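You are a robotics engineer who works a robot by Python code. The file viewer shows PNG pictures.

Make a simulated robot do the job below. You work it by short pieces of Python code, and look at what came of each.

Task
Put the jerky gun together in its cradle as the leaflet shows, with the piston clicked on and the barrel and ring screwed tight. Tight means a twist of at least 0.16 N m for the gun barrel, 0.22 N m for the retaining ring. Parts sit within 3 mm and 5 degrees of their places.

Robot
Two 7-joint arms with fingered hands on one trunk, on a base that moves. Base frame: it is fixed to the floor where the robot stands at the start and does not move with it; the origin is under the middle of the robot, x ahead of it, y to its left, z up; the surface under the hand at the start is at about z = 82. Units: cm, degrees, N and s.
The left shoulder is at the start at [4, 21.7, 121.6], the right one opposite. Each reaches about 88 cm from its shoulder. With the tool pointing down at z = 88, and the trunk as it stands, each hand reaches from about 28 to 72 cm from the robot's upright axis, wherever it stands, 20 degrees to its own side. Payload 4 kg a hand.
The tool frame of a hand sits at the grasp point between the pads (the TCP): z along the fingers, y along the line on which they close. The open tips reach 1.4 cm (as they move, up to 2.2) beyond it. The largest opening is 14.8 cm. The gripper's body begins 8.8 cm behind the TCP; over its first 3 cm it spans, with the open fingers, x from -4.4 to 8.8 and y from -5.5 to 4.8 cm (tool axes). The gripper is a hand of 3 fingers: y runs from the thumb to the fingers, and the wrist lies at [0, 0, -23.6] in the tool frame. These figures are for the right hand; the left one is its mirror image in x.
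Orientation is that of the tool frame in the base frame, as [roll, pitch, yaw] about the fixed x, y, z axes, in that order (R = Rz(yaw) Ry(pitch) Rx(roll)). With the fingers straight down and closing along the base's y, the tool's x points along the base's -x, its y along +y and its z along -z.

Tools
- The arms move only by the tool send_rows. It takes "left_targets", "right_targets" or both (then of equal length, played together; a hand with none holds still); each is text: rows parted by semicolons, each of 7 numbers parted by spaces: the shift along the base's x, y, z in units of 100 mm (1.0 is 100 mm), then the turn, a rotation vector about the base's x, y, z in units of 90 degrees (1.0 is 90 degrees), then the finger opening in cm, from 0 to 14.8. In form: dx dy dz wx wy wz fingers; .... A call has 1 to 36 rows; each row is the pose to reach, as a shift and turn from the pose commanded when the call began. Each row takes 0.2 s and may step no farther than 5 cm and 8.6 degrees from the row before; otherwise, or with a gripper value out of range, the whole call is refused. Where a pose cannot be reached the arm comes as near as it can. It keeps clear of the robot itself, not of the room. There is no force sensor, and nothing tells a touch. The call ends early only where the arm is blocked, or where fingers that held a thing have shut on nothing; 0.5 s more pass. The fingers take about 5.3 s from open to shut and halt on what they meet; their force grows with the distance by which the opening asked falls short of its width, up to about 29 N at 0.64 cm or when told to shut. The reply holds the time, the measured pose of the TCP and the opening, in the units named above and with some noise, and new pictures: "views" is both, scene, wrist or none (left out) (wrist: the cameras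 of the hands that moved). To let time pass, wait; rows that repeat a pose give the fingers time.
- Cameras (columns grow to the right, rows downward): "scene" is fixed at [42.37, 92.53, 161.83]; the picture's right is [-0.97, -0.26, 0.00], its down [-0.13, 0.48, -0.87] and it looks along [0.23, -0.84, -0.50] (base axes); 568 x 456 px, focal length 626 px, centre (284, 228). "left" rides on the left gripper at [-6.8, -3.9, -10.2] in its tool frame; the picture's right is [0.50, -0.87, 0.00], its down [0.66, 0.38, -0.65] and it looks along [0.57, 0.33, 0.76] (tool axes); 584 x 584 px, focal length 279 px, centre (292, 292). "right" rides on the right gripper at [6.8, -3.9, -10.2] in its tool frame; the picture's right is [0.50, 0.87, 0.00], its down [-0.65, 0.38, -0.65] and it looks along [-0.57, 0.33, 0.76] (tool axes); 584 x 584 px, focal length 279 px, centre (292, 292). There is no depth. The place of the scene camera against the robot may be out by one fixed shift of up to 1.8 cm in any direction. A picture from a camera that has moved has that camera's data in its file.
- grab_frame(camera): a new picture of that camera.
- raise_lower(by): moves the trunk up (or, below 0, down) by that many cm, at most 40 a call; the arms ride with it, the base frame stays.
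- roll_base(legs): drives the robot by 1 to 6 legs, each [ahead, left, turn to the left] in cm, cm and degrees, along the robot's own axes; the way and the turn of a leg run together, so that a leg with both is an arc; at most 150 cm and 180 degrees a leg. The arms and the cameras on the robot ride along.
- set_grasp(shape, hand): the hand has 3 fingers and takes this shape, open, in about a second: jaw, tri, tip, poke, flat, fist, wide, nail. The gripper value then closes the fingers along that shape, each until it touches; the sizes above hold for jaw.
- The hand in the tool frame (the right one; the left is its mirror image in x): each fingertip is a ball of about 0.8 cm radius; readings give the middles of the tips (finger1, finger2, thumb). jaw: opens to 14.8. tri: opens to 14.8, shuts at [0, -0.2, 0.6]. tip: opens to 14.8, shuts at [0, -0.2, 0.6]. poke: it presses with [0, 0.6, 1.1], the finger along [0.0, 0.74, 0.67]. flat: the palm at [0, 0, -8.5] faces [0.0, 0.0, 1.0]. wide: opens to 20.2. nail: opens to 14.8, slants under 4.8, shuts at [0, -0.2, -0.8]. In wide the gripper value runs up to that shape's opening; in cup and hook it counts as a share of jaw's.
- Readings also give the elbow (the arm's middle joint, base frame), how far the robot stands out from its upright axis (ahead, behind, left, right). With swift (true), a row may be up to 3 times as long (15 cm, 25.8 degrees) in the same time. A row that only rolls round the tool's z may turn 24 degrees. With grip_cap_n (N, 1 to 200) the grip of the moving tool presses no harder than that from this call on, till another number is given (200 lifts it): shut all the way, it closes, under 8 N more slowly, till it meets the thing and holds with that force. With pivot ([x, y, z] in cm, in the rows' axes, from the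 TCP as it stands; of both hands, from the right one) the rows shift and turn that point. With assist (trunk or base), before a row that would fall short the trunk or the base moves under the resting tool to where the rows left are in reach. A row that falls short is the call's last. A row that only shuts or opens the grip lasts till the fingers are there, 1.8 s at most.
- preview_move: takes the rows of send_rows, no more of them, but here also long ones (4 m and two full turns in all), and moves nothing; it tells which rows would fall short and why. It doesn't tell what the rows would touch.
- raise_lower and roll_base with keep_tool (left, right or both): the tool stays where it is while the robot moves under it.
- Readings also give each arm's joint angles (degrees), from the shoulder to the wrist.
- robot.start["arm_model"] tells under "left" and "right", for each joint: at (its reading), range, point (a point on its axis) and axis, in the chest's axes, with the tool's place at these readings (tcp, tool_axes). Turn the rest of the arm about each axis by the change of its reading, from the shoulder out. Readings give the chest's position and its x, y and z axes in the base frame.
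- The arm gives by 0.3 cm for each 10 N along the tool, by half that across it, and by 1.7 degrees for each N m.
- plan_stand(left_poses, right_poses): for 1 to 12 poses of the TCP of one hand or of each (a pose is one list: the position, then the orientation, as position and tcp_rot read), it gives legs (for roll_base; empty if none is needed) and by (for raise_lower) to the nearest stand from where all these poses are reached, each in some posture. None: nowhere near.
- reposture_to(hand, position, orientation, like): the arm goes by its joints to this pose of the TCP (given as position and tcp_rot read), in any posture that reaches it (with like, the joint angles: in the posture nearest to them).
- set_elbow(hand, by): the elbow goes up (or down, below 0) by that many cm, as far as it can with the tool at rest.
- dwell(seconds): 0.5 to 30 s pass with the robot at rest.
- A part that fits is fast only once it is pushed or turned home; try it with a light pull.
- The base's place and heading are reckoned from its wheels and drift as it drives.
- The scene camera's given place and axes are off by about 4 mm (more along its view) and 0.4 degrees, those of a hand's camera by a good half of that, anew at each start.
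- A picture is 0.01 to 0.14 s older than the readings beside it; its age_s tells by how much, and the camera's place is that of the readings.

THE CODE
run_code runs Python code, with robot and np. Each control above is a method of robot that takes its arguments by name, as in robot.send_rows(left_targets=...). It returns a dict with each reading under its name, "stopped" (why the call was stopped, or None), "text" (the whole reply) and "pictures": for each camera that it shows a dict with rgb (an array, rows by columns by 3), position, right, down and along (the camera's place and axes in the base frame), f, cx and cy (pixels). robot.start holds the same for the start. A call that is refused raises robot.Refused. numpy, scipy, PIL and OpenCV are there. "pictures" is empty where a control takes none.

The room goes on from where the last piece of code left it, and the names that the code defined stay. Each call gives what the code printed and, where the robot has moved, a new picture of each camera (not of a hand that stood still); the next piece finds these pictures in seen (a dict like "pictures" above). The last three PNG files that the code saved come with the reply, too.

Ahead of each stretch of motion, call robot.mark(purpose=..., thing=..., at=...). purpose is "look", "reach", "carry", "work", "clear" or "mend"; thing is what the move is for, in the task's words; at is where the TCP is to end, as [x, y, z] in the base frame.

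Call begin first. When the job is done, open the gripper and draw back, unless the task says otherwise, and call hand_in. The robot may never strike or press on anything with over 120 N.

Request:
begin()

```text
The code runs in /workdir/runs/start0.
clock: 0.0
left_position: [43.48, 12.55, 115.25]
left_tcp_rot: [179.9, -0.1, -179.8]
left_width: 14.76
left_shape: jaw
left_fingertips: [[-7.08, 4.08, 0.7], [7.12, 4.08, 0.59], [0.07, -8.14, 0.65]]
left_joint angles: [111.5, 32.0, -86.3, 107.0, -110.4, 122.3, -54.9]
left_elbow: [34.35, 38.46, 133.5]
right_position: [40.07, -21.04, 112.37]
right_tcp_rot: [-180.0, -0.1, -180.0]
right_width: 14.8
right_shape: jaw
right_fingertips: [[7.21, 4.07, 0.59], [-7.14, 4.09, 0.5], [-0.06, -8.17, 0.63]]
right_joint angles: [99.9, 46.0, -73.1, 119.3, -123.1, 136.4, 115.7]
right_elbow: [30.78, -45.74, 127.13]
trunk travel left (down, up): [-38.6, 11.9]
robot x, y, heading: [-0.31, -0.14, -0.1]
stands out: [53.0, 27.6, 44.7, 53.1]
chest position: [0.53, -0.04, 121.47]
chest axes: [[1.0, 0.0, -0.0044], [0.0, 1.0, 0.0005], [0.0044, -0.0005, 1.0]]
at 0 s; pictures: scene, right, left
```

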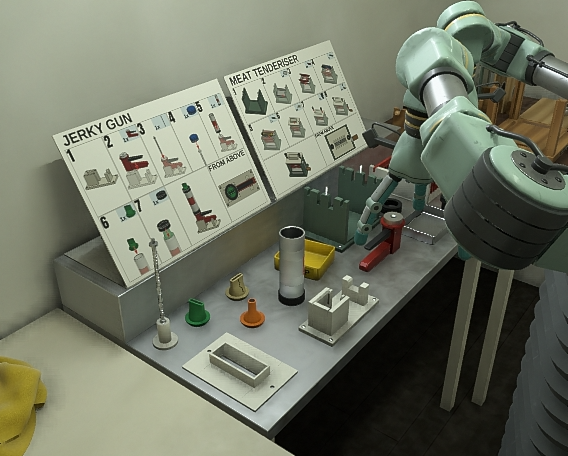

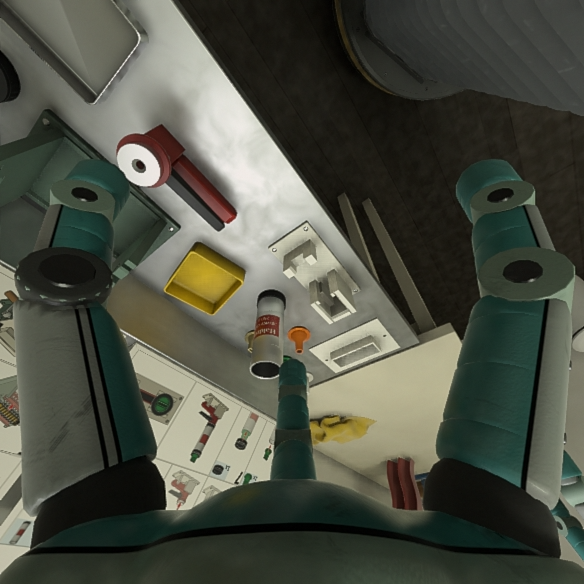

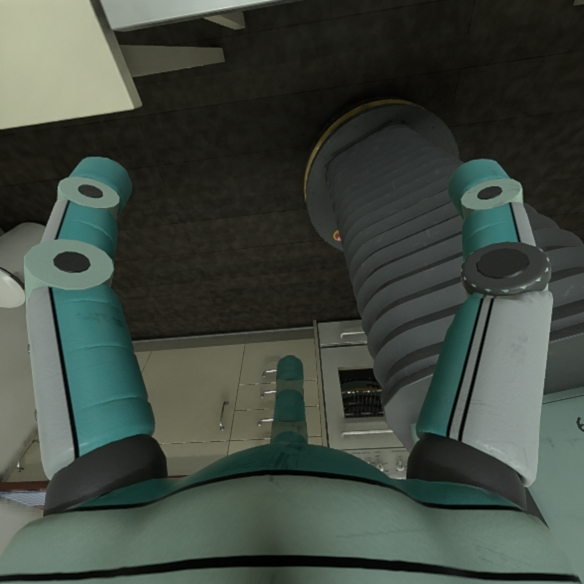

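```python
from PIL import Image
import cv2, json
S=robot.start
print(S.keys())
for k,p in S['pictures'].items():
    print(k,{a:(np.round(b,3).tolist() if a!='rgb' else b.shape) for a,b in p.items()})
print(S['arm_model'])
def crop(p,box,s,name):
    im=p['rgb'] if isinstance(p,dict) else p
    x0,y0,x1,y1=box
    c=im[y0:y1,x0:x1]
    c=cv2.resize(np.clip(c,0,255).astype(np.uint8),None,fx=s,fy=s,interpolation=cv2.INTER_CUBIC)
    Image.fromarray(c).save(name)
def avg(cam,n=8):
    ps=[robot.grab_frame(camera=cam)['pictures'][cam] for i in range(n)]
    p=dict(ps[-1]); p['rgb']=np.mean([q['rgb'].astype(float) for q in ps],0)
    for k in ['position','right','down','along']:
        p[k]=np.mean([q[k] for q in ps],0)
    return p
sc0=avg('scene'); r0=avg('right')
crop(sc0,(40,70,280,300),5,'a.png')
crop(sc0,(130,160,460,420),4,'b.png')
crop(r0,(100,100,420,520),3,'c.png')
```

```text
dict_keys(['stopped', 'text', 'clock', 'left_position', 'left_tcp_rot', 'left_width', 'left_shape', 'left_fingertips', 'left_joint angles', 'left_elbow', 'right_position', 'right_tcp_rot', 'right_width', 'right_shape', 'right_fingertips', 'right_joint angles', 'right_elbow', 'trunk travel left (down, up)', 'robot x, y, heading', 'stands out', 'chest position', 'chest axes', 'pictures', 'arm_model'])
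scene {'position': [42.37, 92.53, 161.83], 'right': [-0.966, -0.26, 0.0], 'down': [-0.13, 0.483, -0.866], 'along': [0.225, -0.836, -0.5], 'f': 626.4, 'cx': 284.0, 'cy': 228.0, 'age_s': 0.022, 'rgb': (456, 568, 3)}
right {'position': [33.34, -24.9, 122.57], 'right': [-0.499, 0.866, 0.001], 'down': [0.656, 0.377, 0.654], 'along': [0.566, 0.327, -0.757], 'f': 279.1, 'cx': 292.0, 'cy': 292.0, 'age_s': 0.04, 'rgb': (584, 584, 3)}
left {'position': [50.5, 8.51, 125.23], 'right': [-0.499, -0.867, 0.0], 'down': [-0.655, 0.377, 0.655], 'along': [-0.568, 0.326, -0.756], 'f': 279.1, 'cx': 292.0, 'cy': 292.0, 'age_s': 0.051, 'rgb': (584, 584, 3)}
{'left': {'at': [111.48, 32.03, -86.34, 107.05, -110.38, 122.29, -54.89], 'range': [[-66.0, 170.0], [-23.0, 147.0], [-147.0, 147.0], [2.0, 144.0], [-164.0, 164.0], [-164.0, 164.0], [-172.0, 172.0]], 'point': [[3.47, 14.7, 0.09], [3.47, 21.71, 0.09], [12.09, 27.52, 3.53], [33.64, 38.54, 12.32], [38.24, 30.75, 14.8], [42.32, 12.53, 17.68], [42.37, 12.53, 12.18]], 'axis': [[0.0, -1.0, 0.0005], [-0.3703, 0.0004, 0.9289], [-0.7875, -0.5304, -0.3137], [0.401, -0.0546, -0.9144], [-0.2165, 0.9643, -0.1525], [0.4934, 0.7091, 0.5038], [-0.0079, 0.0004, 1.0]], 'slides': [False, False, False, False, False, False, False], 'tcp': [42.51, 12.52, -5.89], 'tool_axes': [[-1.0, -0.001, -0.0079], [-0.001, 1.0, -0.0004], [0.0079, -0.0004, -1.0]]}, 'right': {'at': [99.89, 45.97, -73.12, 119.3, -123.13, 136.42, 115.72], 'range': [[-66.0, 170.0], [-23.0, 147.0], [-147.0, 147.0], [2.0, 144.0], [-164.0, 164.0], [-164.0, 164.0], [-172.0, 172.0]], 'point': [[3.47, -14.59, 0.1], [3.47, -21.6, 0.11], [10.96, -29.48, 1.45], [30.34, -45.86, 5.81], [34.93, -38.48, 9.35], [38.92, -20.87, 14.92], [38.96, -20.88, 9.42]], 'axis': [[0.0, -1.0, 0.0005], [0.1762, -0.0004, -0.9844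], [0.6842, -0.7189, 0.1228], [-0.374, -0.2014, 0.9053], [0.2112, 0.932, 0.2946], [-0.3722, 0.78, -0.5031], [0.0075, -0.0001, -1.0]], 'slides': [False, False, False, False, False, False, False], 'tcp': [39.09, -20.88, -8.65], 'tool_axes': [[-1.0, -0.0003, -0.0075], [-0.0003, 1.0, -0.0001], [0.0075, -0.0001, -1.0]]}}
at 0 s; pictures: a.png, b.png, c.png
```

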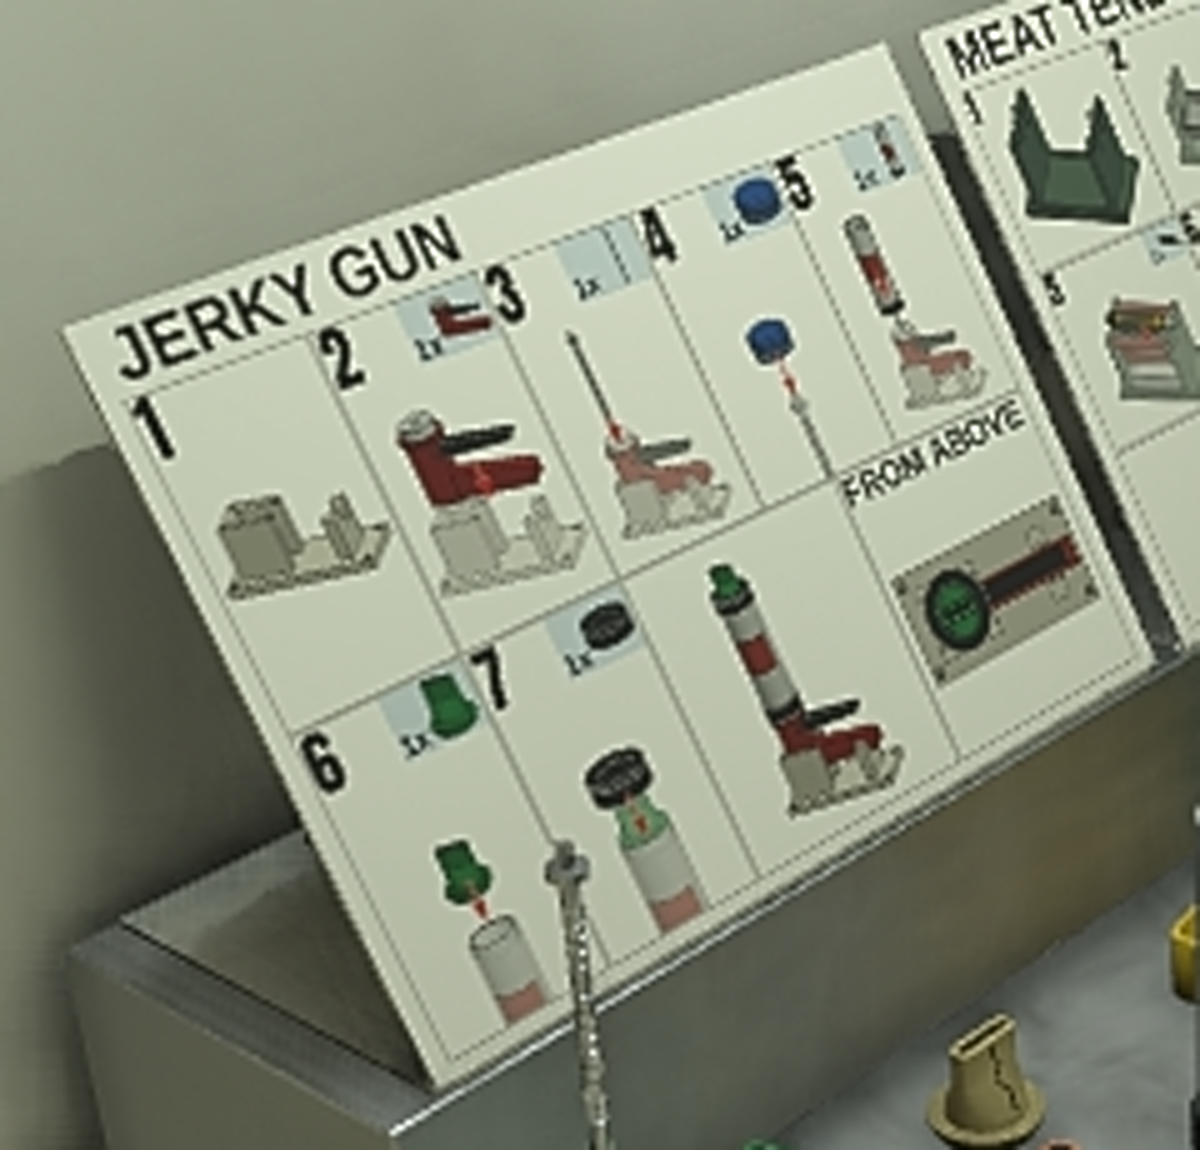

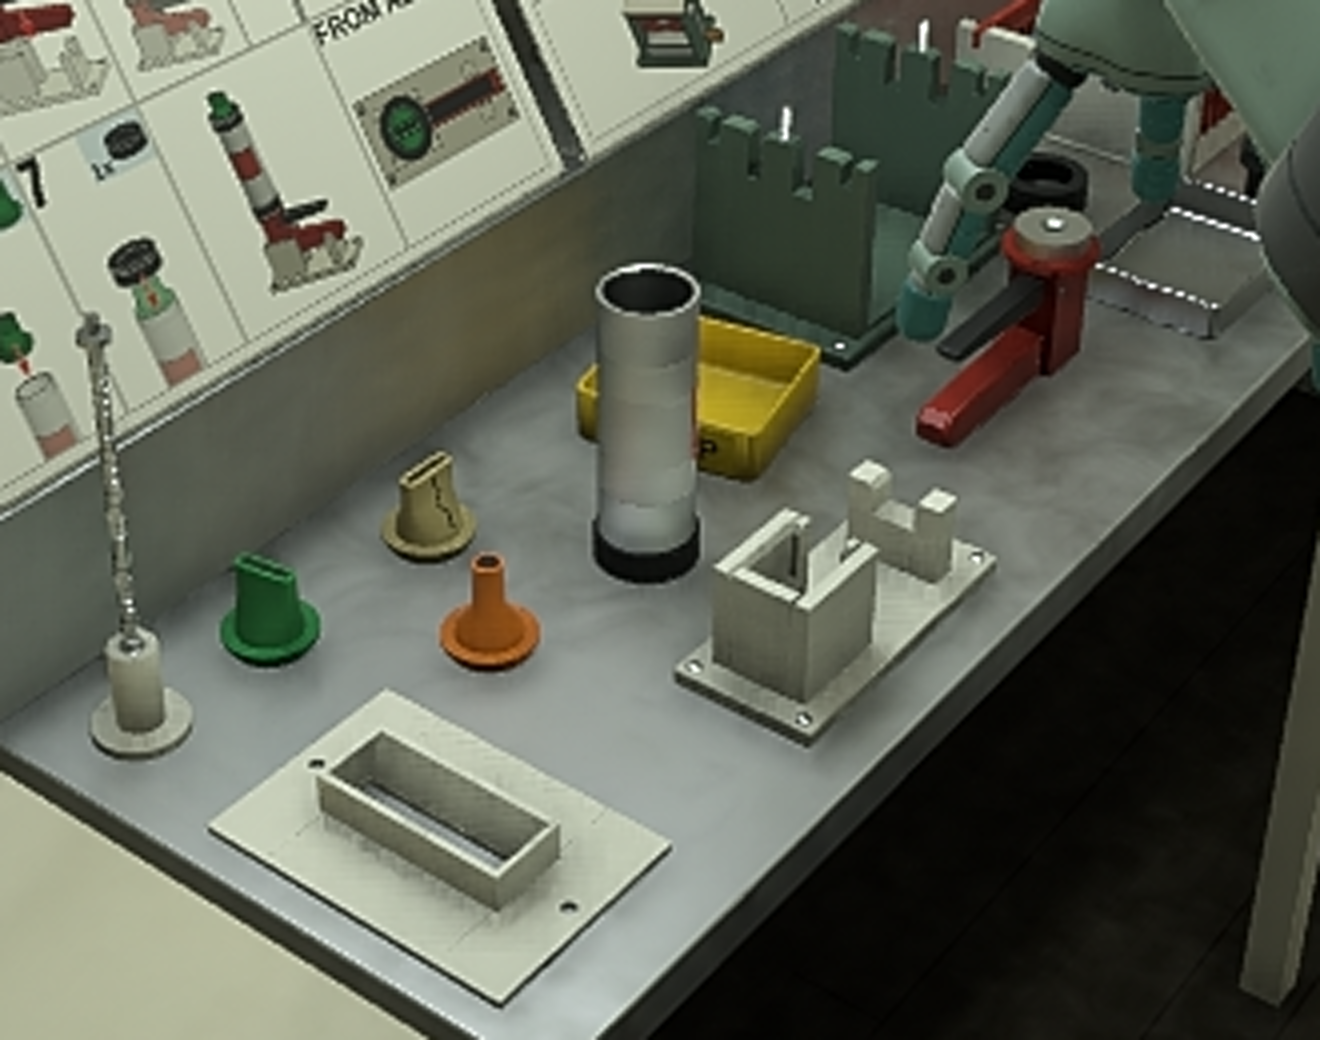

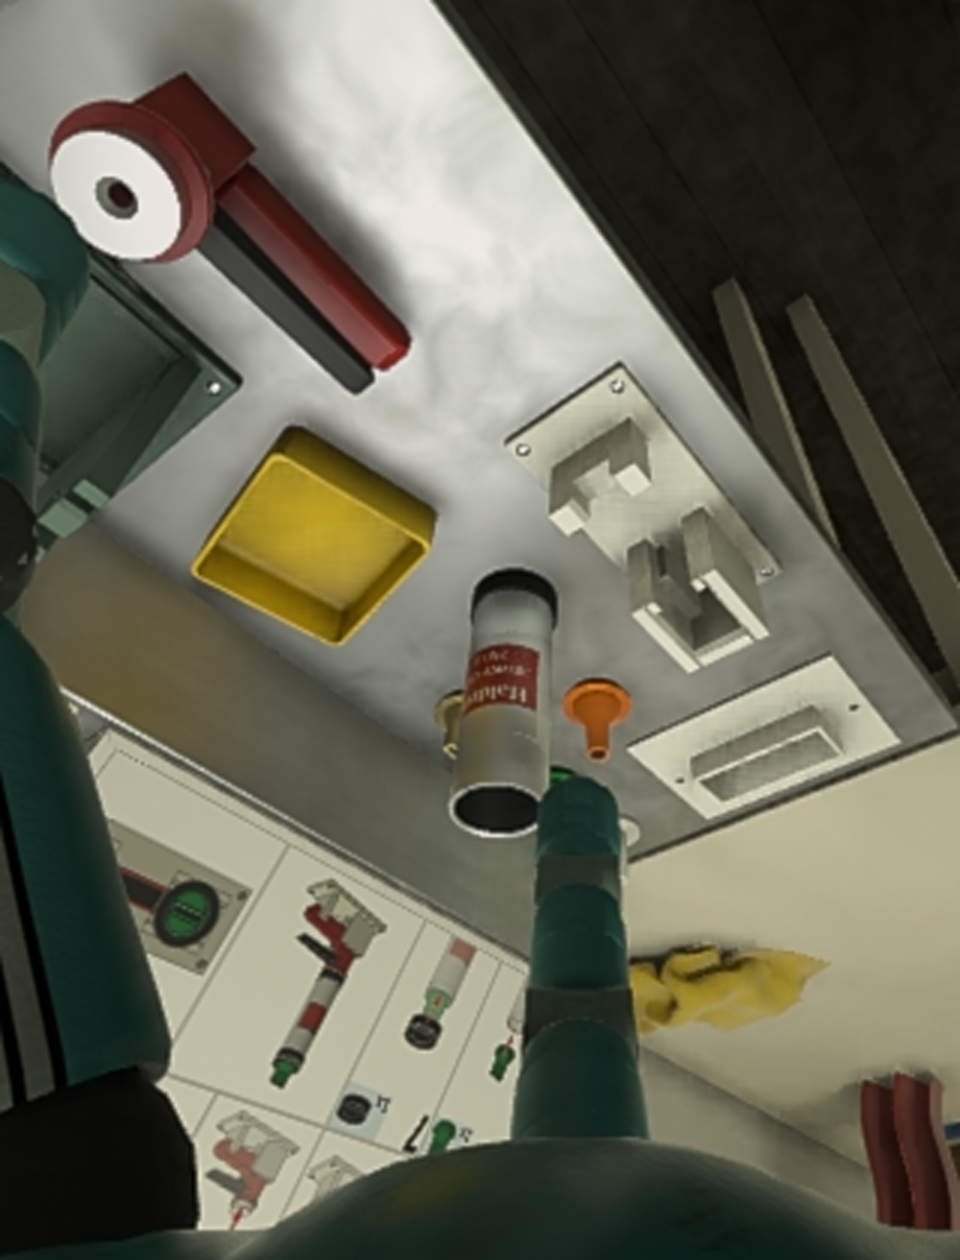

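```python
def ray(p,uv):
    d=np.array(p['along'])+np.array(p['right'])*(uv[0]-p['cx'])/p['f']+np.array(p['down'])*(uv[1]-p['cy'])/p['f']
    return np.array(p['position'],float),d/np.linalg.norm(d)
def onz(p,uv,z):
    o,d=ray(p,uv); return o+d*(z-o[2])/d[2]
def proj(p,X):
    v=np.array(X,float)-np.array(p['position']); z=v@np.array(p['along'])
    return np.stack([p['cx']+p['f']*(v@np.array(p['right']))/z,p['cy']+p['f']*(v@np.array(p['down']))/z],-1)
def tri(*obs):
    A=np.zeros((3,3));b=np.zeros(3);rs=[]
    for p,uv in obs:
        o,d=ray(p,uv);M=np.eye(3)-np.outer(d,d);A+=M;b+=M@o;rs.append((o,M))
    X=np.linalg.solve(A,b)
    return X.round(2),[round(float(np.linalg.norm(M@(X-o))),2) for o,M in rs]
sb=lambda x,y:(130+x/4,160+y/4)
rc=lambda x,y:(100+x/3,100+y/3)
for n,a,b in [('body top',(1054,224),(118,193)),('barrel top',(647,288),(497,809)),('screwA',(978,555),(617,384)),('screwB',(804,719),(767,572)),('orange top',(487,561),(599,753)),('green screw',(839,346),(213,387)),('plate hole',(569,906),(854,707)),('plate hole2',(316,764),(680,780))]:
    print(n,tri((sc0,sb(*a)),(r0,rc(*b))))
crop(sc0,(330,130,480,280),7,'a.png')
crop(r0,(0,0,200,260),4,'b.png')
# leaflet rectified
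src=np.float32([[40+63/5,70+328/5],[40+885/5,70+42/5],[40+1153/5,70+665/5],[40+440/5,70+1088/5]])-0.5
H=cv2.getPerspectiveTransform(src,np.float32([[0,0],[1400,0],[1400,1000],[0,1000]]))
Image.fromarray(cv2.warpPerspective(sc0['rgb'].astype(np.uint8),H,(1400,1000),flags=cv2.INTER_CUBIC)).save('c.png')
```

```text
body top (array([ 49.88, -34.42,  92.33]), [1.02, 1.02])
barrel top (array([ 67.87, -10.26,  98.81]), [1.02, 1.02])
screwA (array([ 50.72, -13.04,  84.4 ]), [0.86, 0.86])
screwB (array([56.96,  1.64, 84.1 ]), [0.79, 0.79])
orange top (array([73.29, -0.71, 88.09]), [1.0, 1.0])
green screw (array([ 61.35, -30.89,  84.34]), [1.03, 1.03])
plate hole (array([64.48, 15.69, 83.37]), [0.83, 0.83])
plate hole2 (array([78.37, 10.04, 83.23]), [0.93, 0.93])
at 0 s; pictures: a.png, b.png, c.png
```

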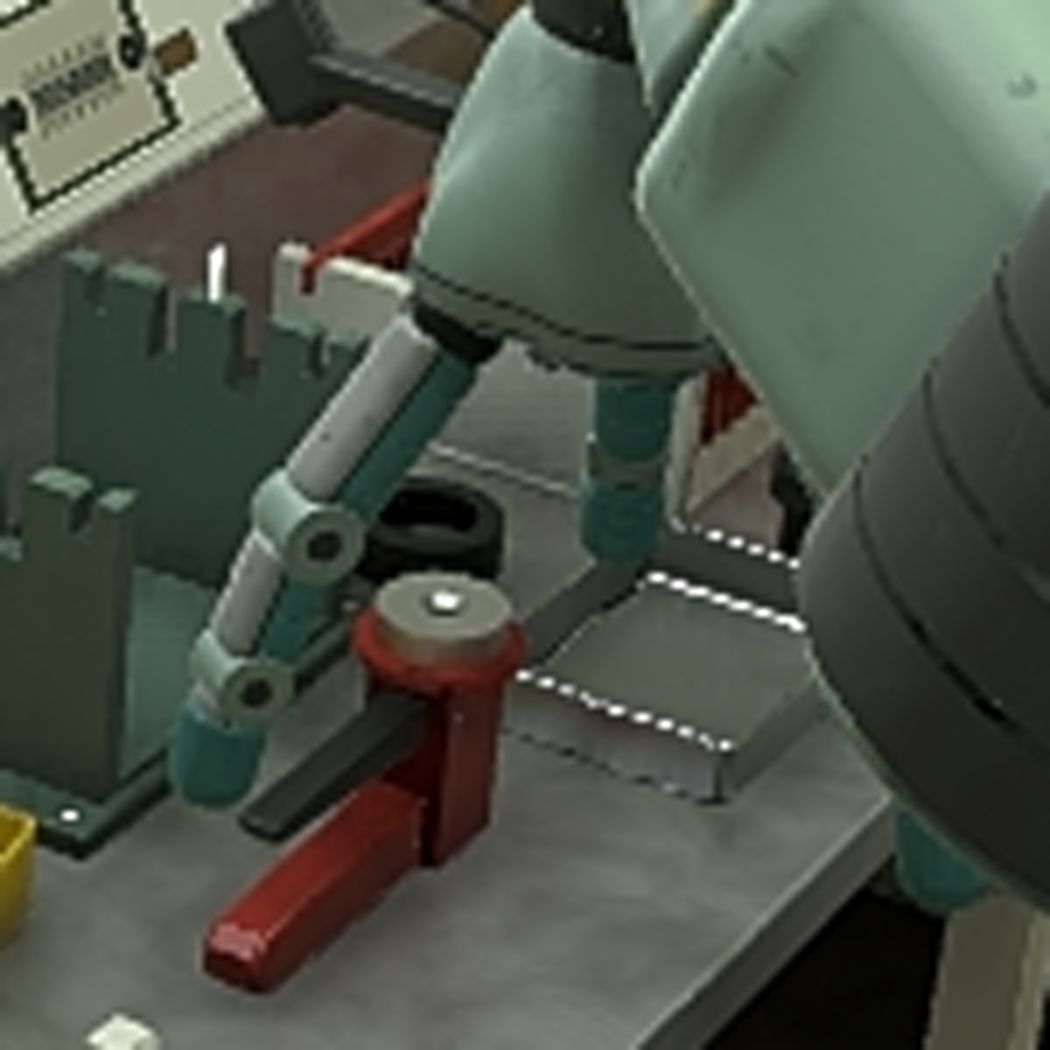

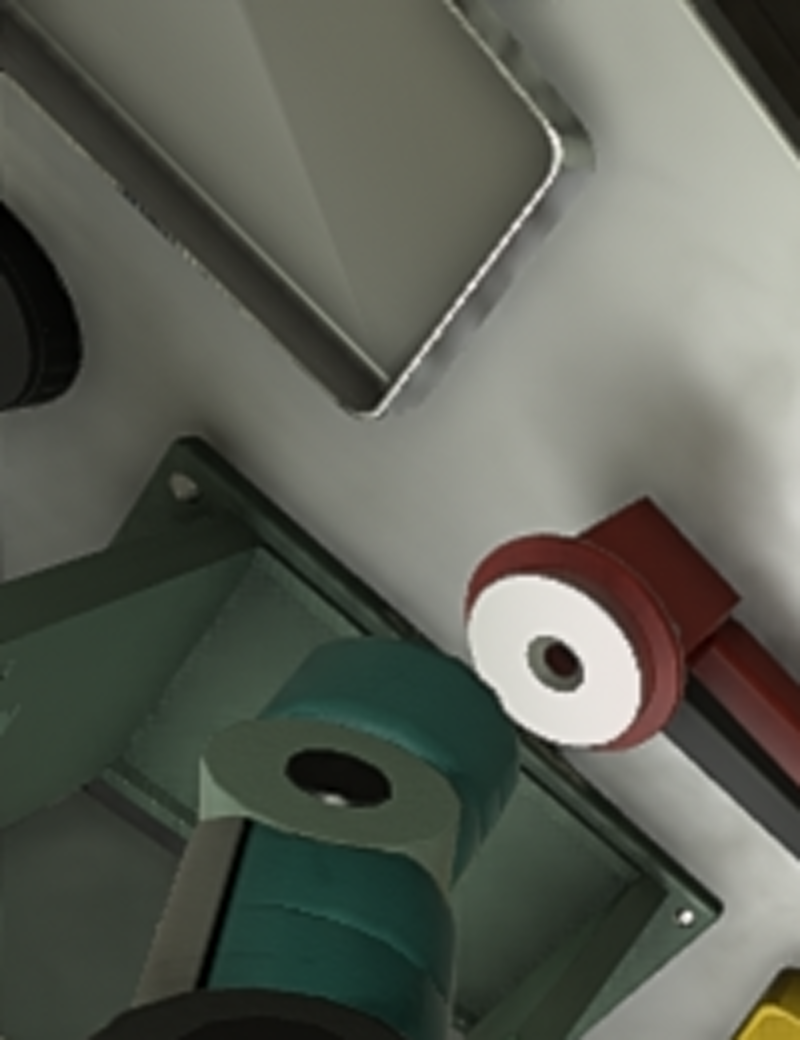

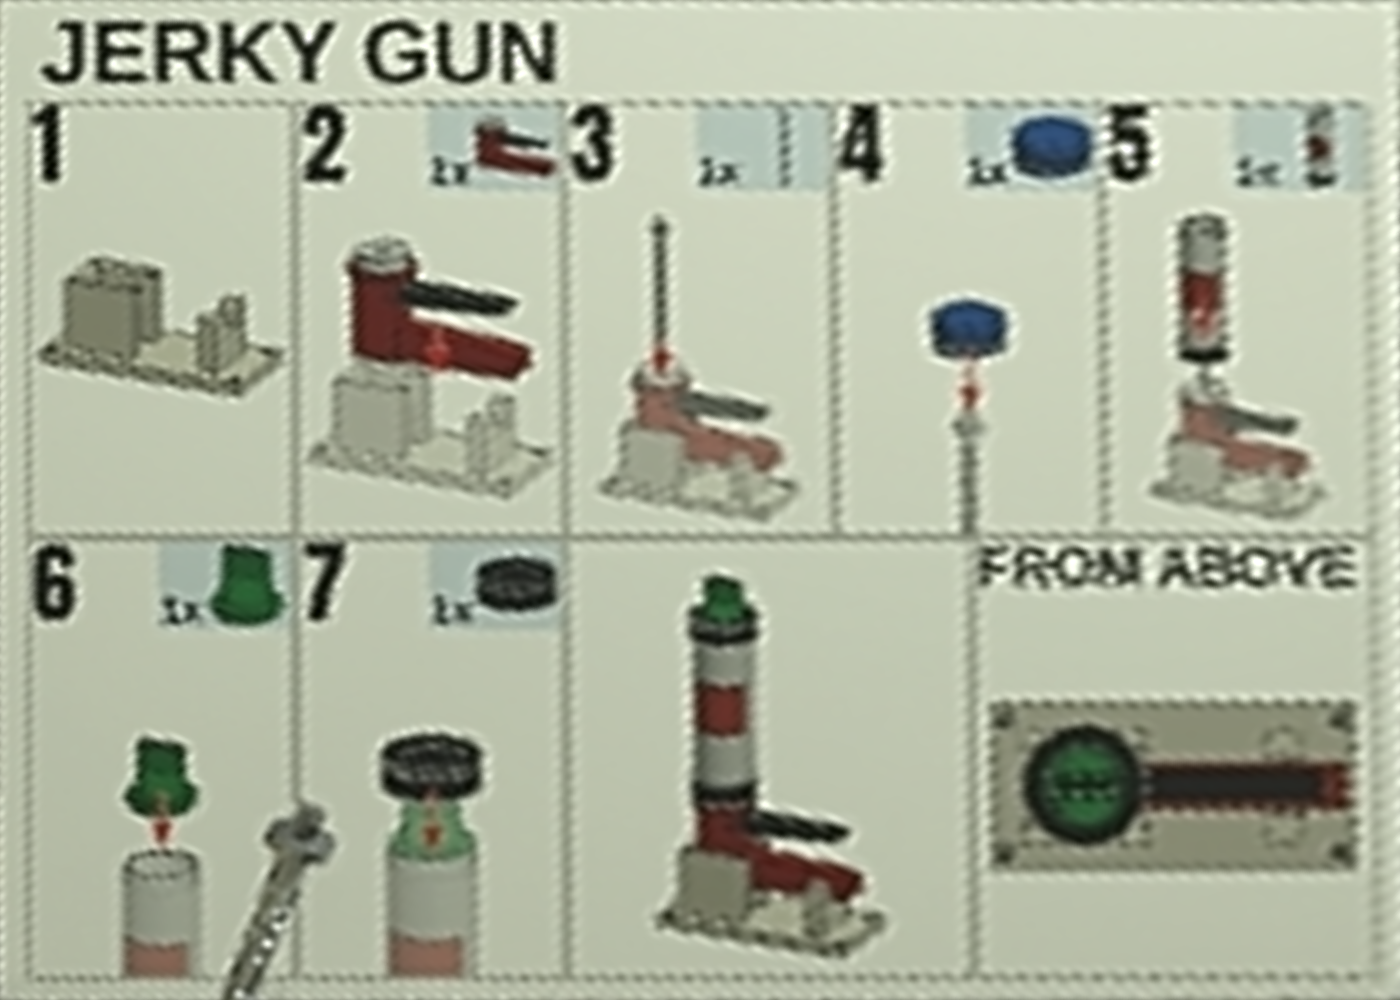

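```python
l0=avg('left')
for i in range(4):
    r=robot.grab_frame(camera='right'); print({k:r[k] for k in r if k not in('text','pictures')}, r['pictures']['right']['position'])
print('counter corner',onz(l0,(136,107),82),onz(r0,(452,324),82),tri((l0,(136,107)),(r0,(452,324))))
print('table edge',onz(r0,(178,0),82),onz(r0,(418,340),82),onz(l0,(116,30),82))
print('legs',onz(l0,(223,55),0),onz(l0,(243,20),0),onz(r0,(343,195),0),onz(r0,(367,200),0))
print('base rim',[onz(l0,u,5).round(0) for u in[(305,190),(330,130),(390,99),(450,135)]])
for n,u,z in[('rod base',sb(141,722),83.3),('green',sb(270,628),83.3),('ring',(330+420/7,130+510/7),86),('handle end',sb(935,418),86)]:
    print(n,onz(sc0,u,z))
print(onz(r0,(5,75),83))
from scipy.spatial.transform import Rotation as Rot
AM=S['arm_model']
def fk(hand,q):
    m=AM[hand];R=np.eye(3);t=np.zeros(3);pts=[]
    for i in range(7):
        a=np.array(m['axis'][i]);a=a/np.linalg.norm(a);p=np.array(m['point'][i])
        pts.append(R@p+t)
        Ri=Rot.from_rotvec(a*np.radians(q[i]-m['at'][i])).as_matrix()
        t=t+R@(p-Ri@p);R=R@Ri
    return R@np.array(m['tcp'])+t,R@np.array(m['tool_axes']).T,np.array(pts)
print(fk('right',S['right_joint angles']))
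```

```text
{'stopped': None, 'taken': ''} [ 33.34 -24.9  122.57]
{'stopped': None, 'taken': ''} [ 33.34 -24.9  122.57]
{'stopped': None, 'taken': ''} [ 33.34 -24.9  122.57]
{'stopped': None, 'taken': ''} [ 33.34 -24.9  122.57]
counter corner [55.78352915 28.86411882 82.        ] [54.47233541 26.72471691 82.        ] (array([56.03, 30.24, 79.19]), [0.11, 0.11])
table edge [ 35.68549419 -36.77115619  82.        ] [61.89870245 24.4299973  82.        ] [61.9132907  24.85713554 82.        ]
legs [61.19179139 29.49929947  0.        ] [64.73031094 18.43312324  0.        ] [64.06326984 19.22912443  0.        ] [60.50461216 30.01296394  0.        ]
base rim [array([ 8., 26.,  5.]), array([23.,  7.,  5.]), array([ 22., -15.,   5.]), array([ -1., -32.,   5.])]
rod base [88.46065548  8.6323117  83.3       ]
green [85.21163289  0.28854537 83.3       ]
ring [ 53.25737764 -54.10379355  86.        ]
handle end [ 55.38569393 -23.3573769   86.        ]
[ 51.12714975 -51.69542439  83.        ]
(array([ 39.08898204, -20.88820733,  -8.63463341]), array([[-9.99998319e-01, -5.06558600e-04,  7.71015933e-03],
       [-5.02192686e-04,  9.99999812e-01,  4.70520879e-04],
       [-7.71042580e-03,  4.68865941e-04, -9.99998296e-01]]), array([[  3.47      , -14.59      ,   0.1       ],
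       [  3.46999887, -21.6       ,   0.11      ],
       [ 10.95570298, -29.48398229,   1.45058095],
       [ 30.32610508, -45.87457975,   5.81340537],
       [ 34.91808281, -38.49792139,   9.35780262],
       [ 38.9140303 , -20.89165355,  14.93533222],
       [ 38.95518483, -20.8985155 ,   9.43533593]]))
at 0 s; pictures: none, as the robot has not moved
```

```python
def show(r):
    global R_
    R_=r
    print(r['text'])
robot.mark(purpose="reach",thing="gun body",at=[47.7,-36.8,112.4])
show(robot.roll_base(legs=[[19.2,2.5,-23.1]]))
sc1=avg('scene');r1=avg('right');l1=avg('left')
```

```text
clock: 2.3
left_position: [64.04, -6.47, 115.04]
left_tcp_rot: [179.9, -0.2, 157.5]
left_width: 14.76
left_shape: jaw
left_fingertips: [[-7.08, 4.08, 0.7], [7.12, 4.08, 0.59], [0.07, -8.14, 0.65]]
left_joint angles: [111.4, 32.0, -86.5, 106.8, -110.4, 122.3, -55.0]
left_elbow: [65.52, 21.22, 133.41]
right_position: [48.04, -36.11, 112.27]
right_tcp_rot: [179.9, -0.3, 157.4]
right_width: 14.8
right_shape: jaw
right_fingertips: [[7.21, 4.07, 0.59], [-7.14, 4.09, 0.5], [-0.06, -8.17, 0.63]]
right_joint angles: [99.8, 45.9, -73.2, 119.1, -123.1, 136.4, 115.7]
right_elbow: [29.72, -55.59, 127.42]
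trunk travel left (down, up): [-38.6, 11.9]
robot x, y, heading: [18.88, -1.06, -22.4]
stands out: [53.2, 27.6, 44.6, 53.1]
chest position: [19.43, -1.6, 121.47]
chest axes: [[0.9235, -0.3835, -0.0057], [0.3835, 0.9235, 0.0005], [0.0051, -0.0026, 1.0]]
at 2 s; pictures: scene, right, left
```

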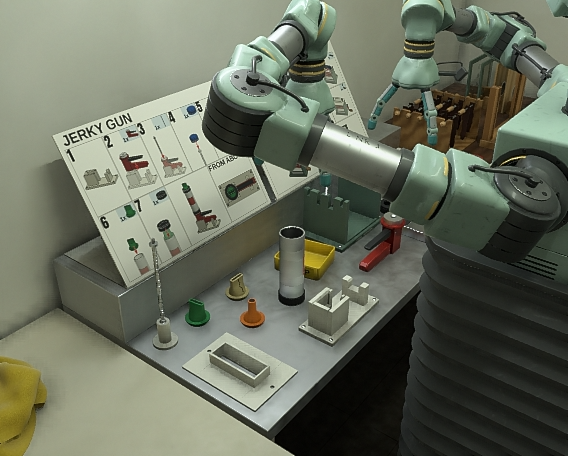

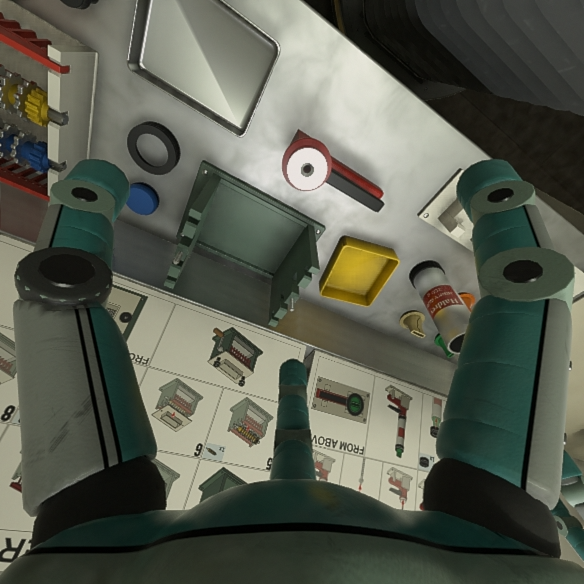

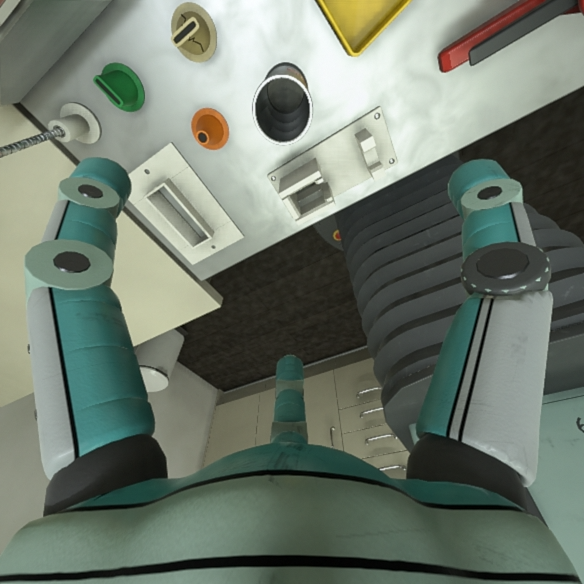

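```python
def gcrop(p,box,s,name,pts=None,lines=None,gamma=1.0,grid=10):
    im=p['rgb']; x0,y0,x1,y1=[int(v) for v in box]
    x0=max(x0,0);y0=max(y0,0)
    c=np.clip(im[y0:y1,x0:x1],0,255).astype(np.float32)
    c=255*(c/255)**gamma
    c=np.clip(cv2.resize(c,None,fx=s,fy=s,interpolation=cv2.INTER_CUBIC),0,255).astype(np.uint8).copy()
    if grid:
        for x in range((x0//grid+1)*grid,x1,grid):
            cv2.line(c,(int((x-x0)*s),0),(int((x-x0)*s),8),(0,255,255),1);cv2.putText(c,str(x),(int((x-x0)*s)-12,20),0,0.35,(0,255,255),1)
        for y in range((y0//grid+1)*grid,y1,grid):
            cv2.line(c,(0,int((y-y0)*s)),(8,int((y-y0)*s)),(0,255,255),1);cv2.putText(c,str(y),(10,int((y-y0)*s)+4),0,0.35,(0,255,255),1)
    for X in (pts if pts is not None else []):
        u=(proj(p,X)-[x0,y0])*s
        cv2.drawMarker(c,(int(u[0]),int(u[1])),(255,0,255),cv2.MARKER_CROSS,12,1)
    cols=[(0,255,0),(255,0,255),(0,200,255),(255,255,0),(255,100,0)]
    for i,L in enumerate(lines if lines is not None else []):
        u=(proj(p,L)-[x0,y0])*s
        cv2.polylines(c,[np.round(u*8).astype(np.int32)],False,cols[i%5],1,cv2.LINE_AA,3)
    if name: Image.fromarray(c).save(name)
    return c
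gcrop(l1,(255,95,410,235),8,'a.png')
gcrop(r1,(270,115,470,255),6,'b.png')
gcrop(r0,(258,212,368,332),9,'c.png')
```

```text
at 2 s; pictures: a.png, b.png, c.png
```

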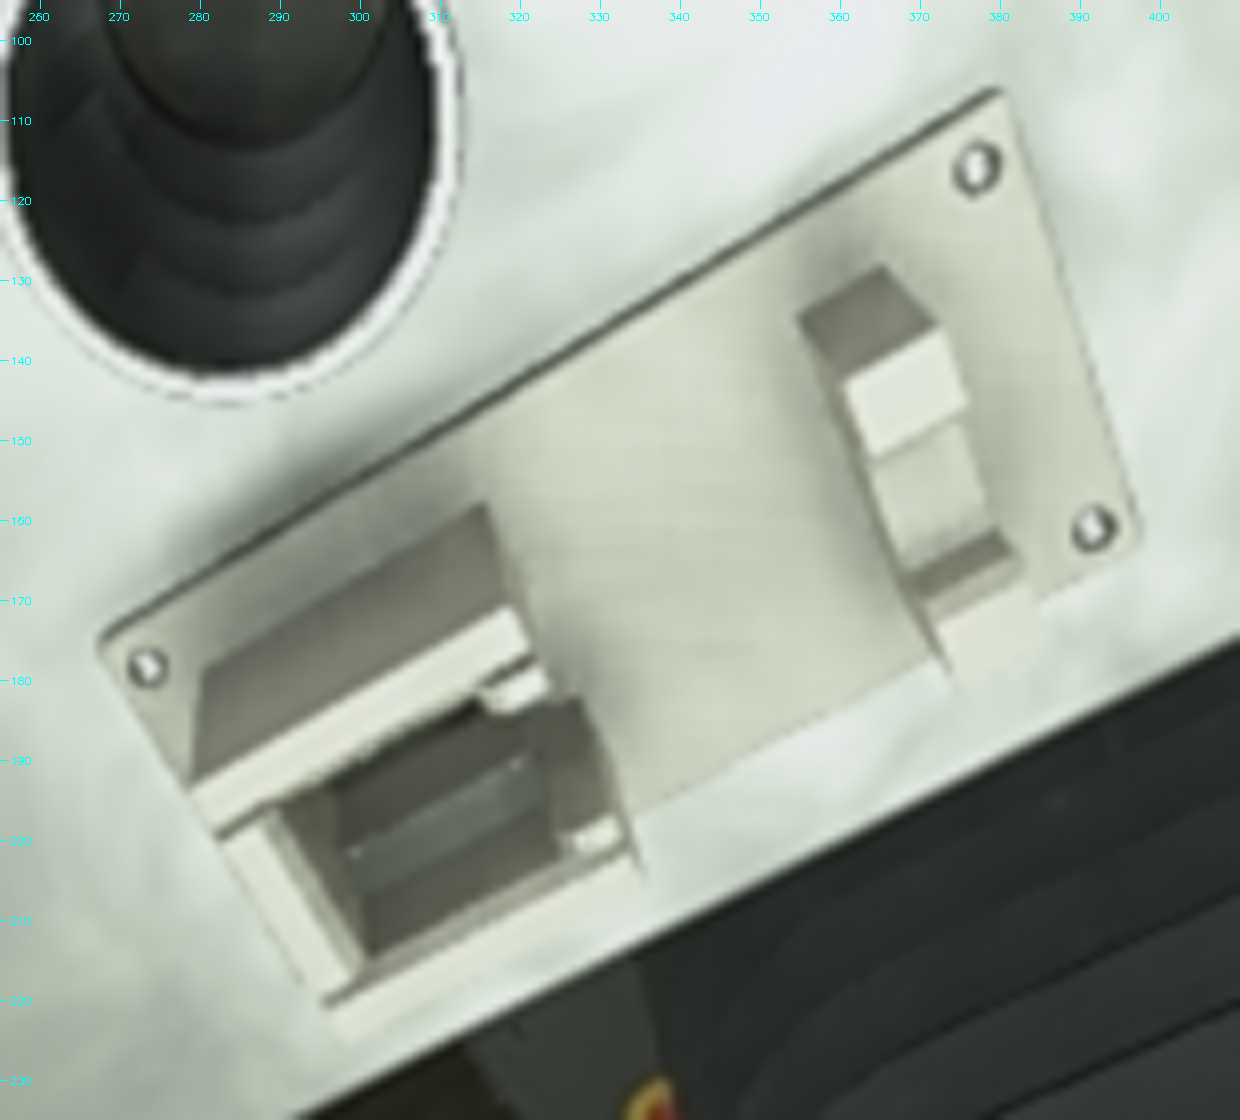

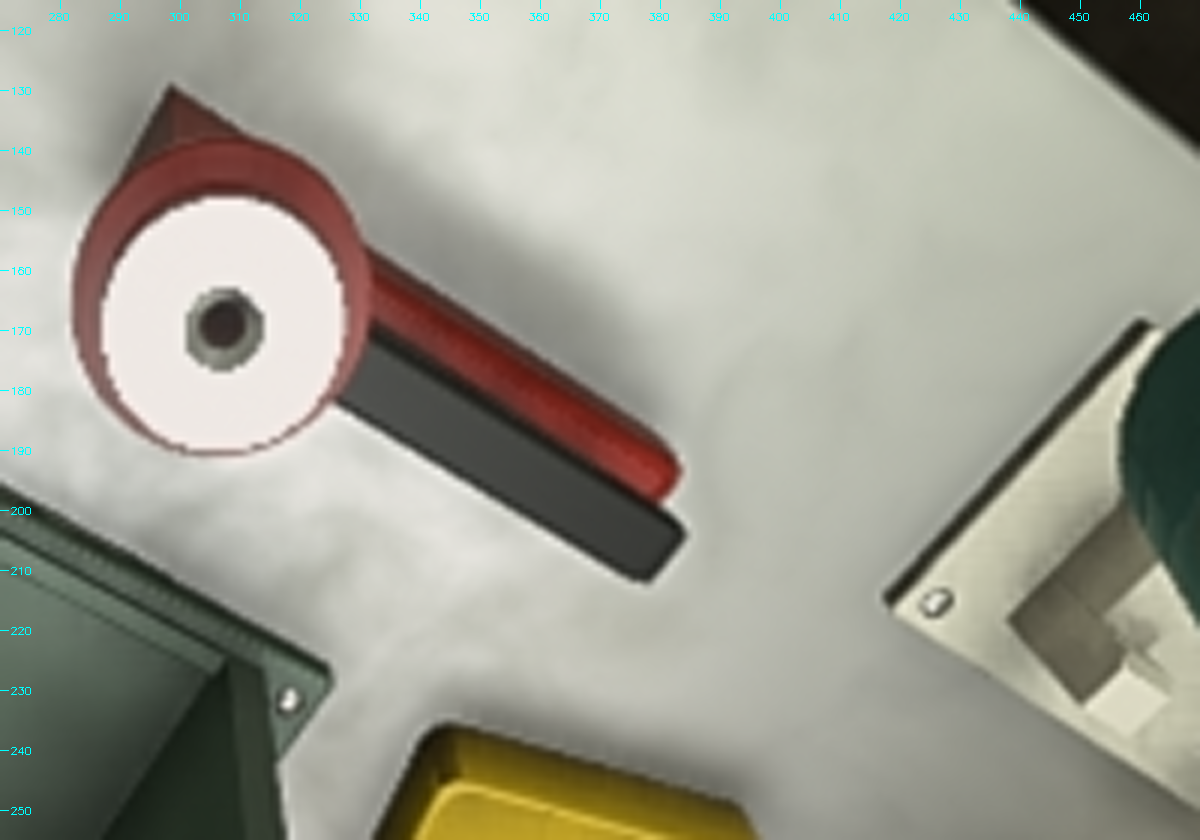

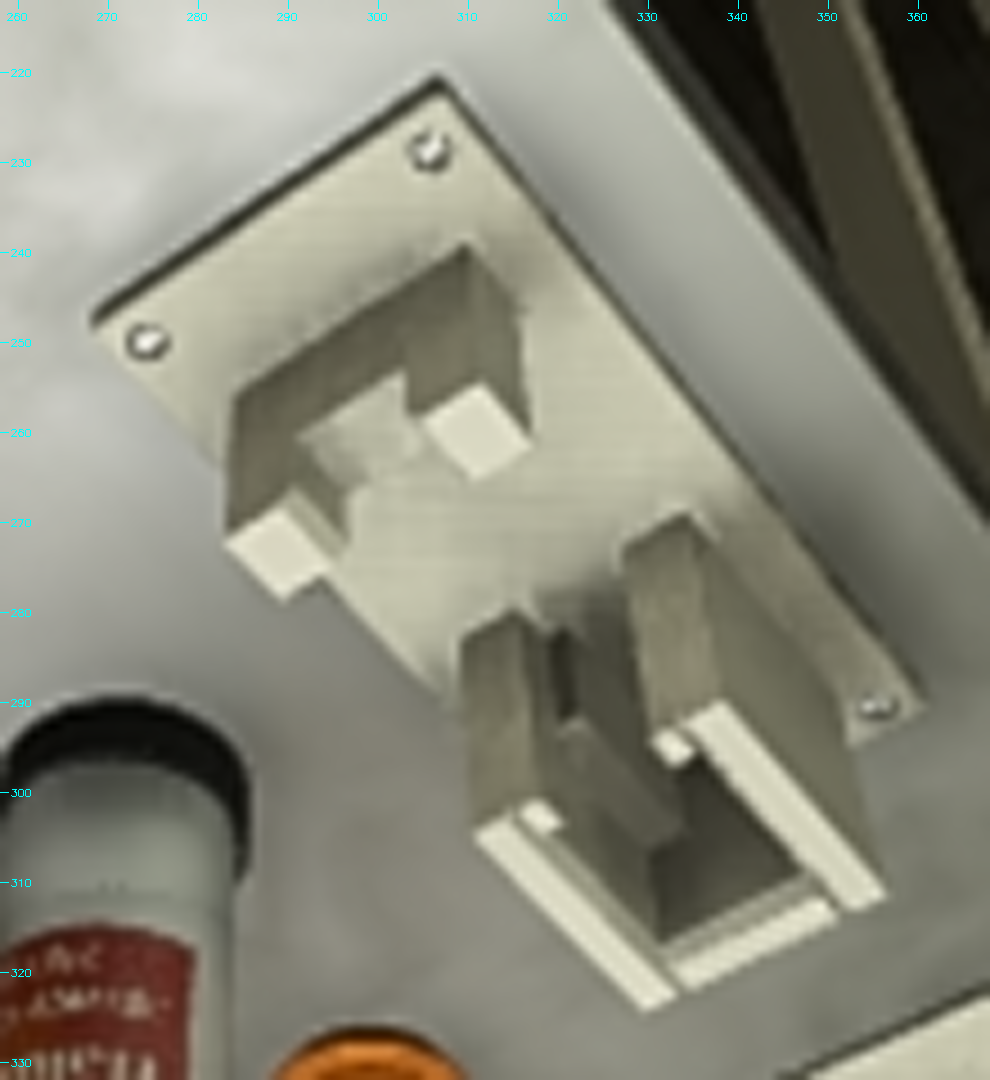

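```python
gcrop(sc0,(292,268,388,352),12,'a.png')
gcrop(l1,(0,0,320,290),4,'b.png')
gcrop(l1,(310,0,584,100),5,'c.png')
```

```text
at 2 s; pictures: a.png, b.png, c.png
```

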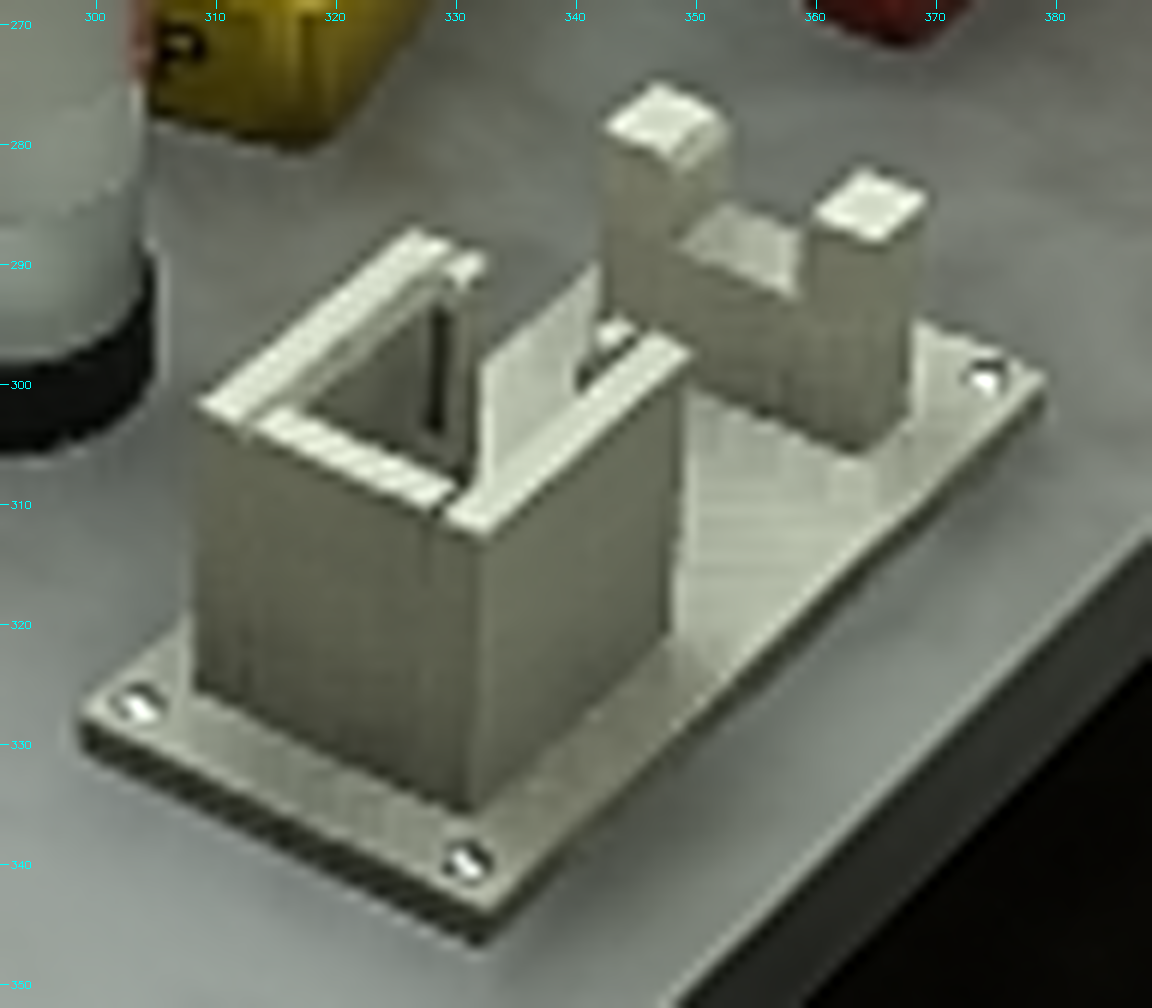

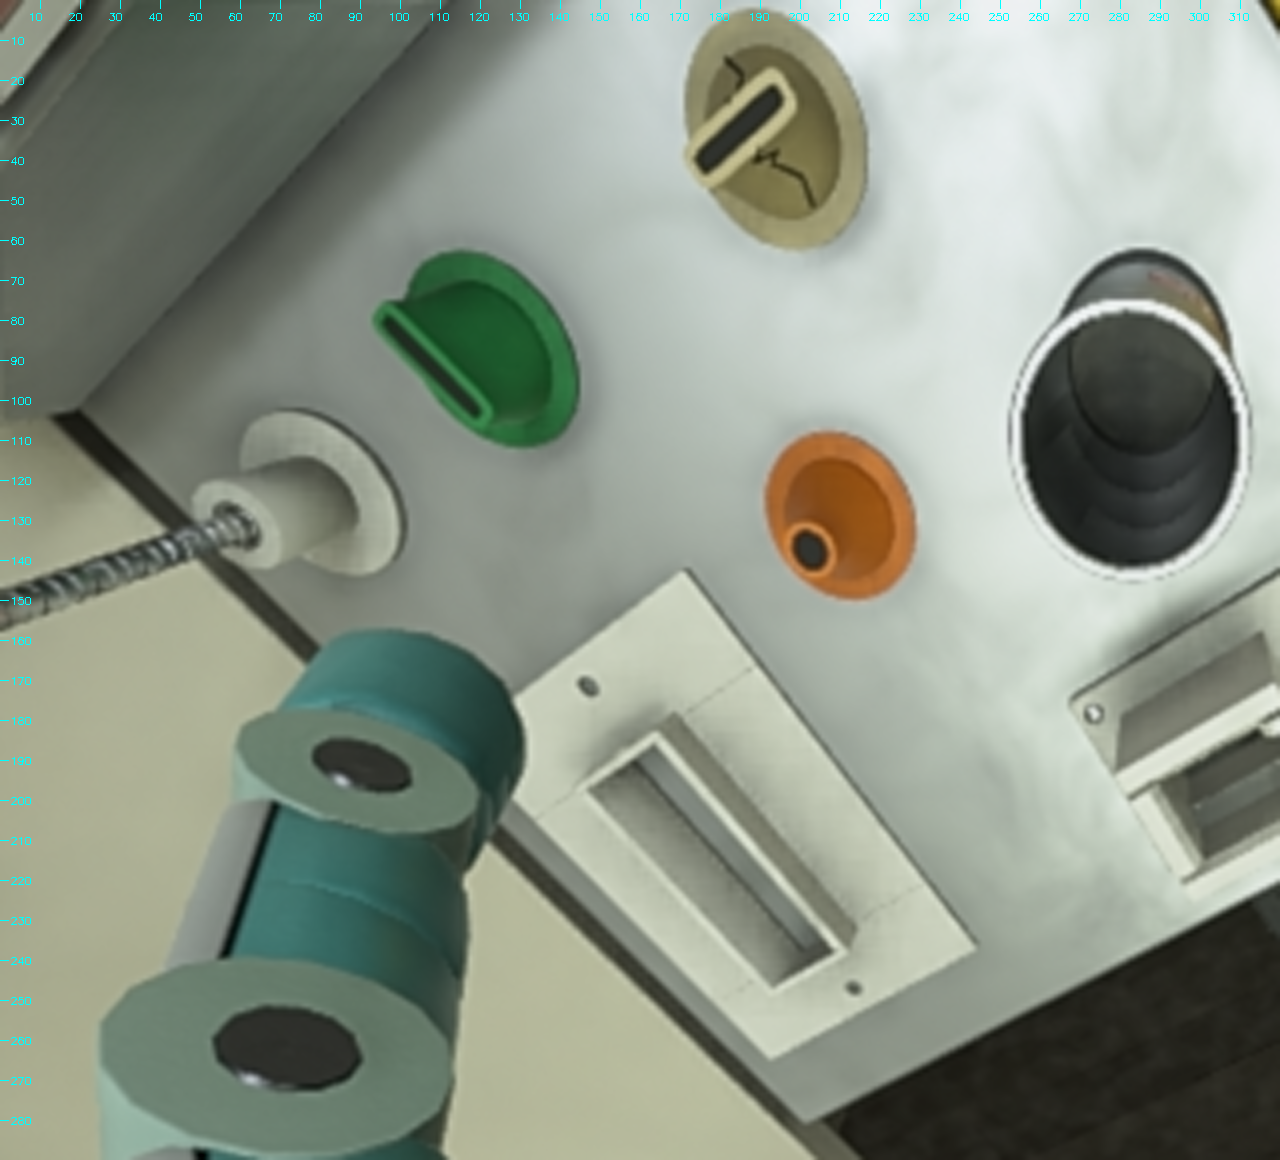

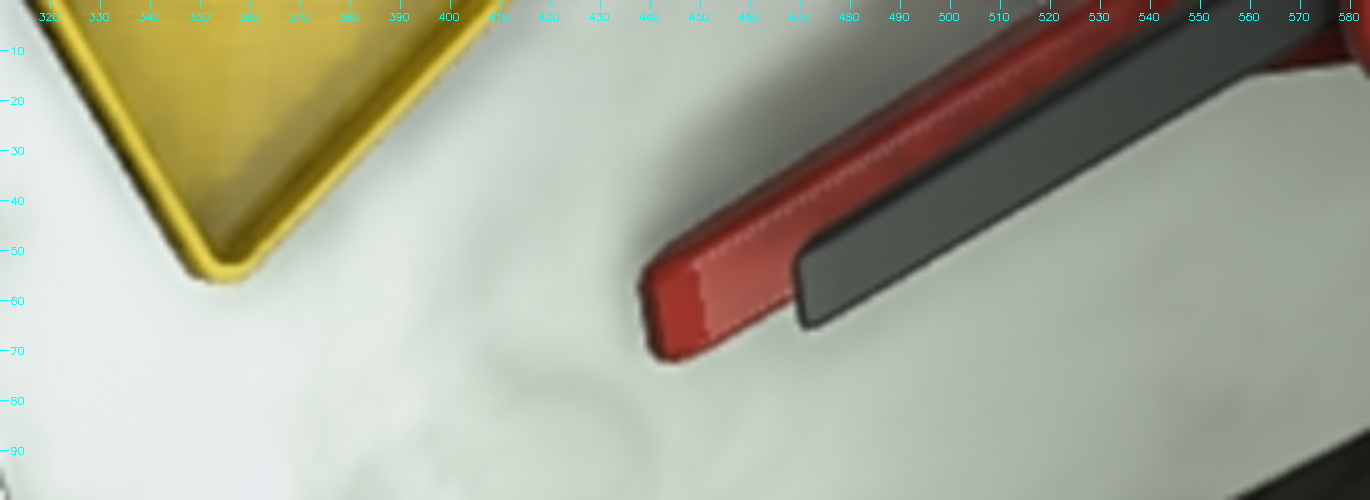

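```python
gcrop(sc0,(350,200,415,278),14,'a.png',gamma=0.7)
gcrop(r0,(110,118,245,238),8,'b.png',gamma=0.7)
gcrop(r1,(60,100,230,240),7,'c.png',gamma=0.6)
```

```text
at 2 s; pictures: a.png, b.png, c.png
```

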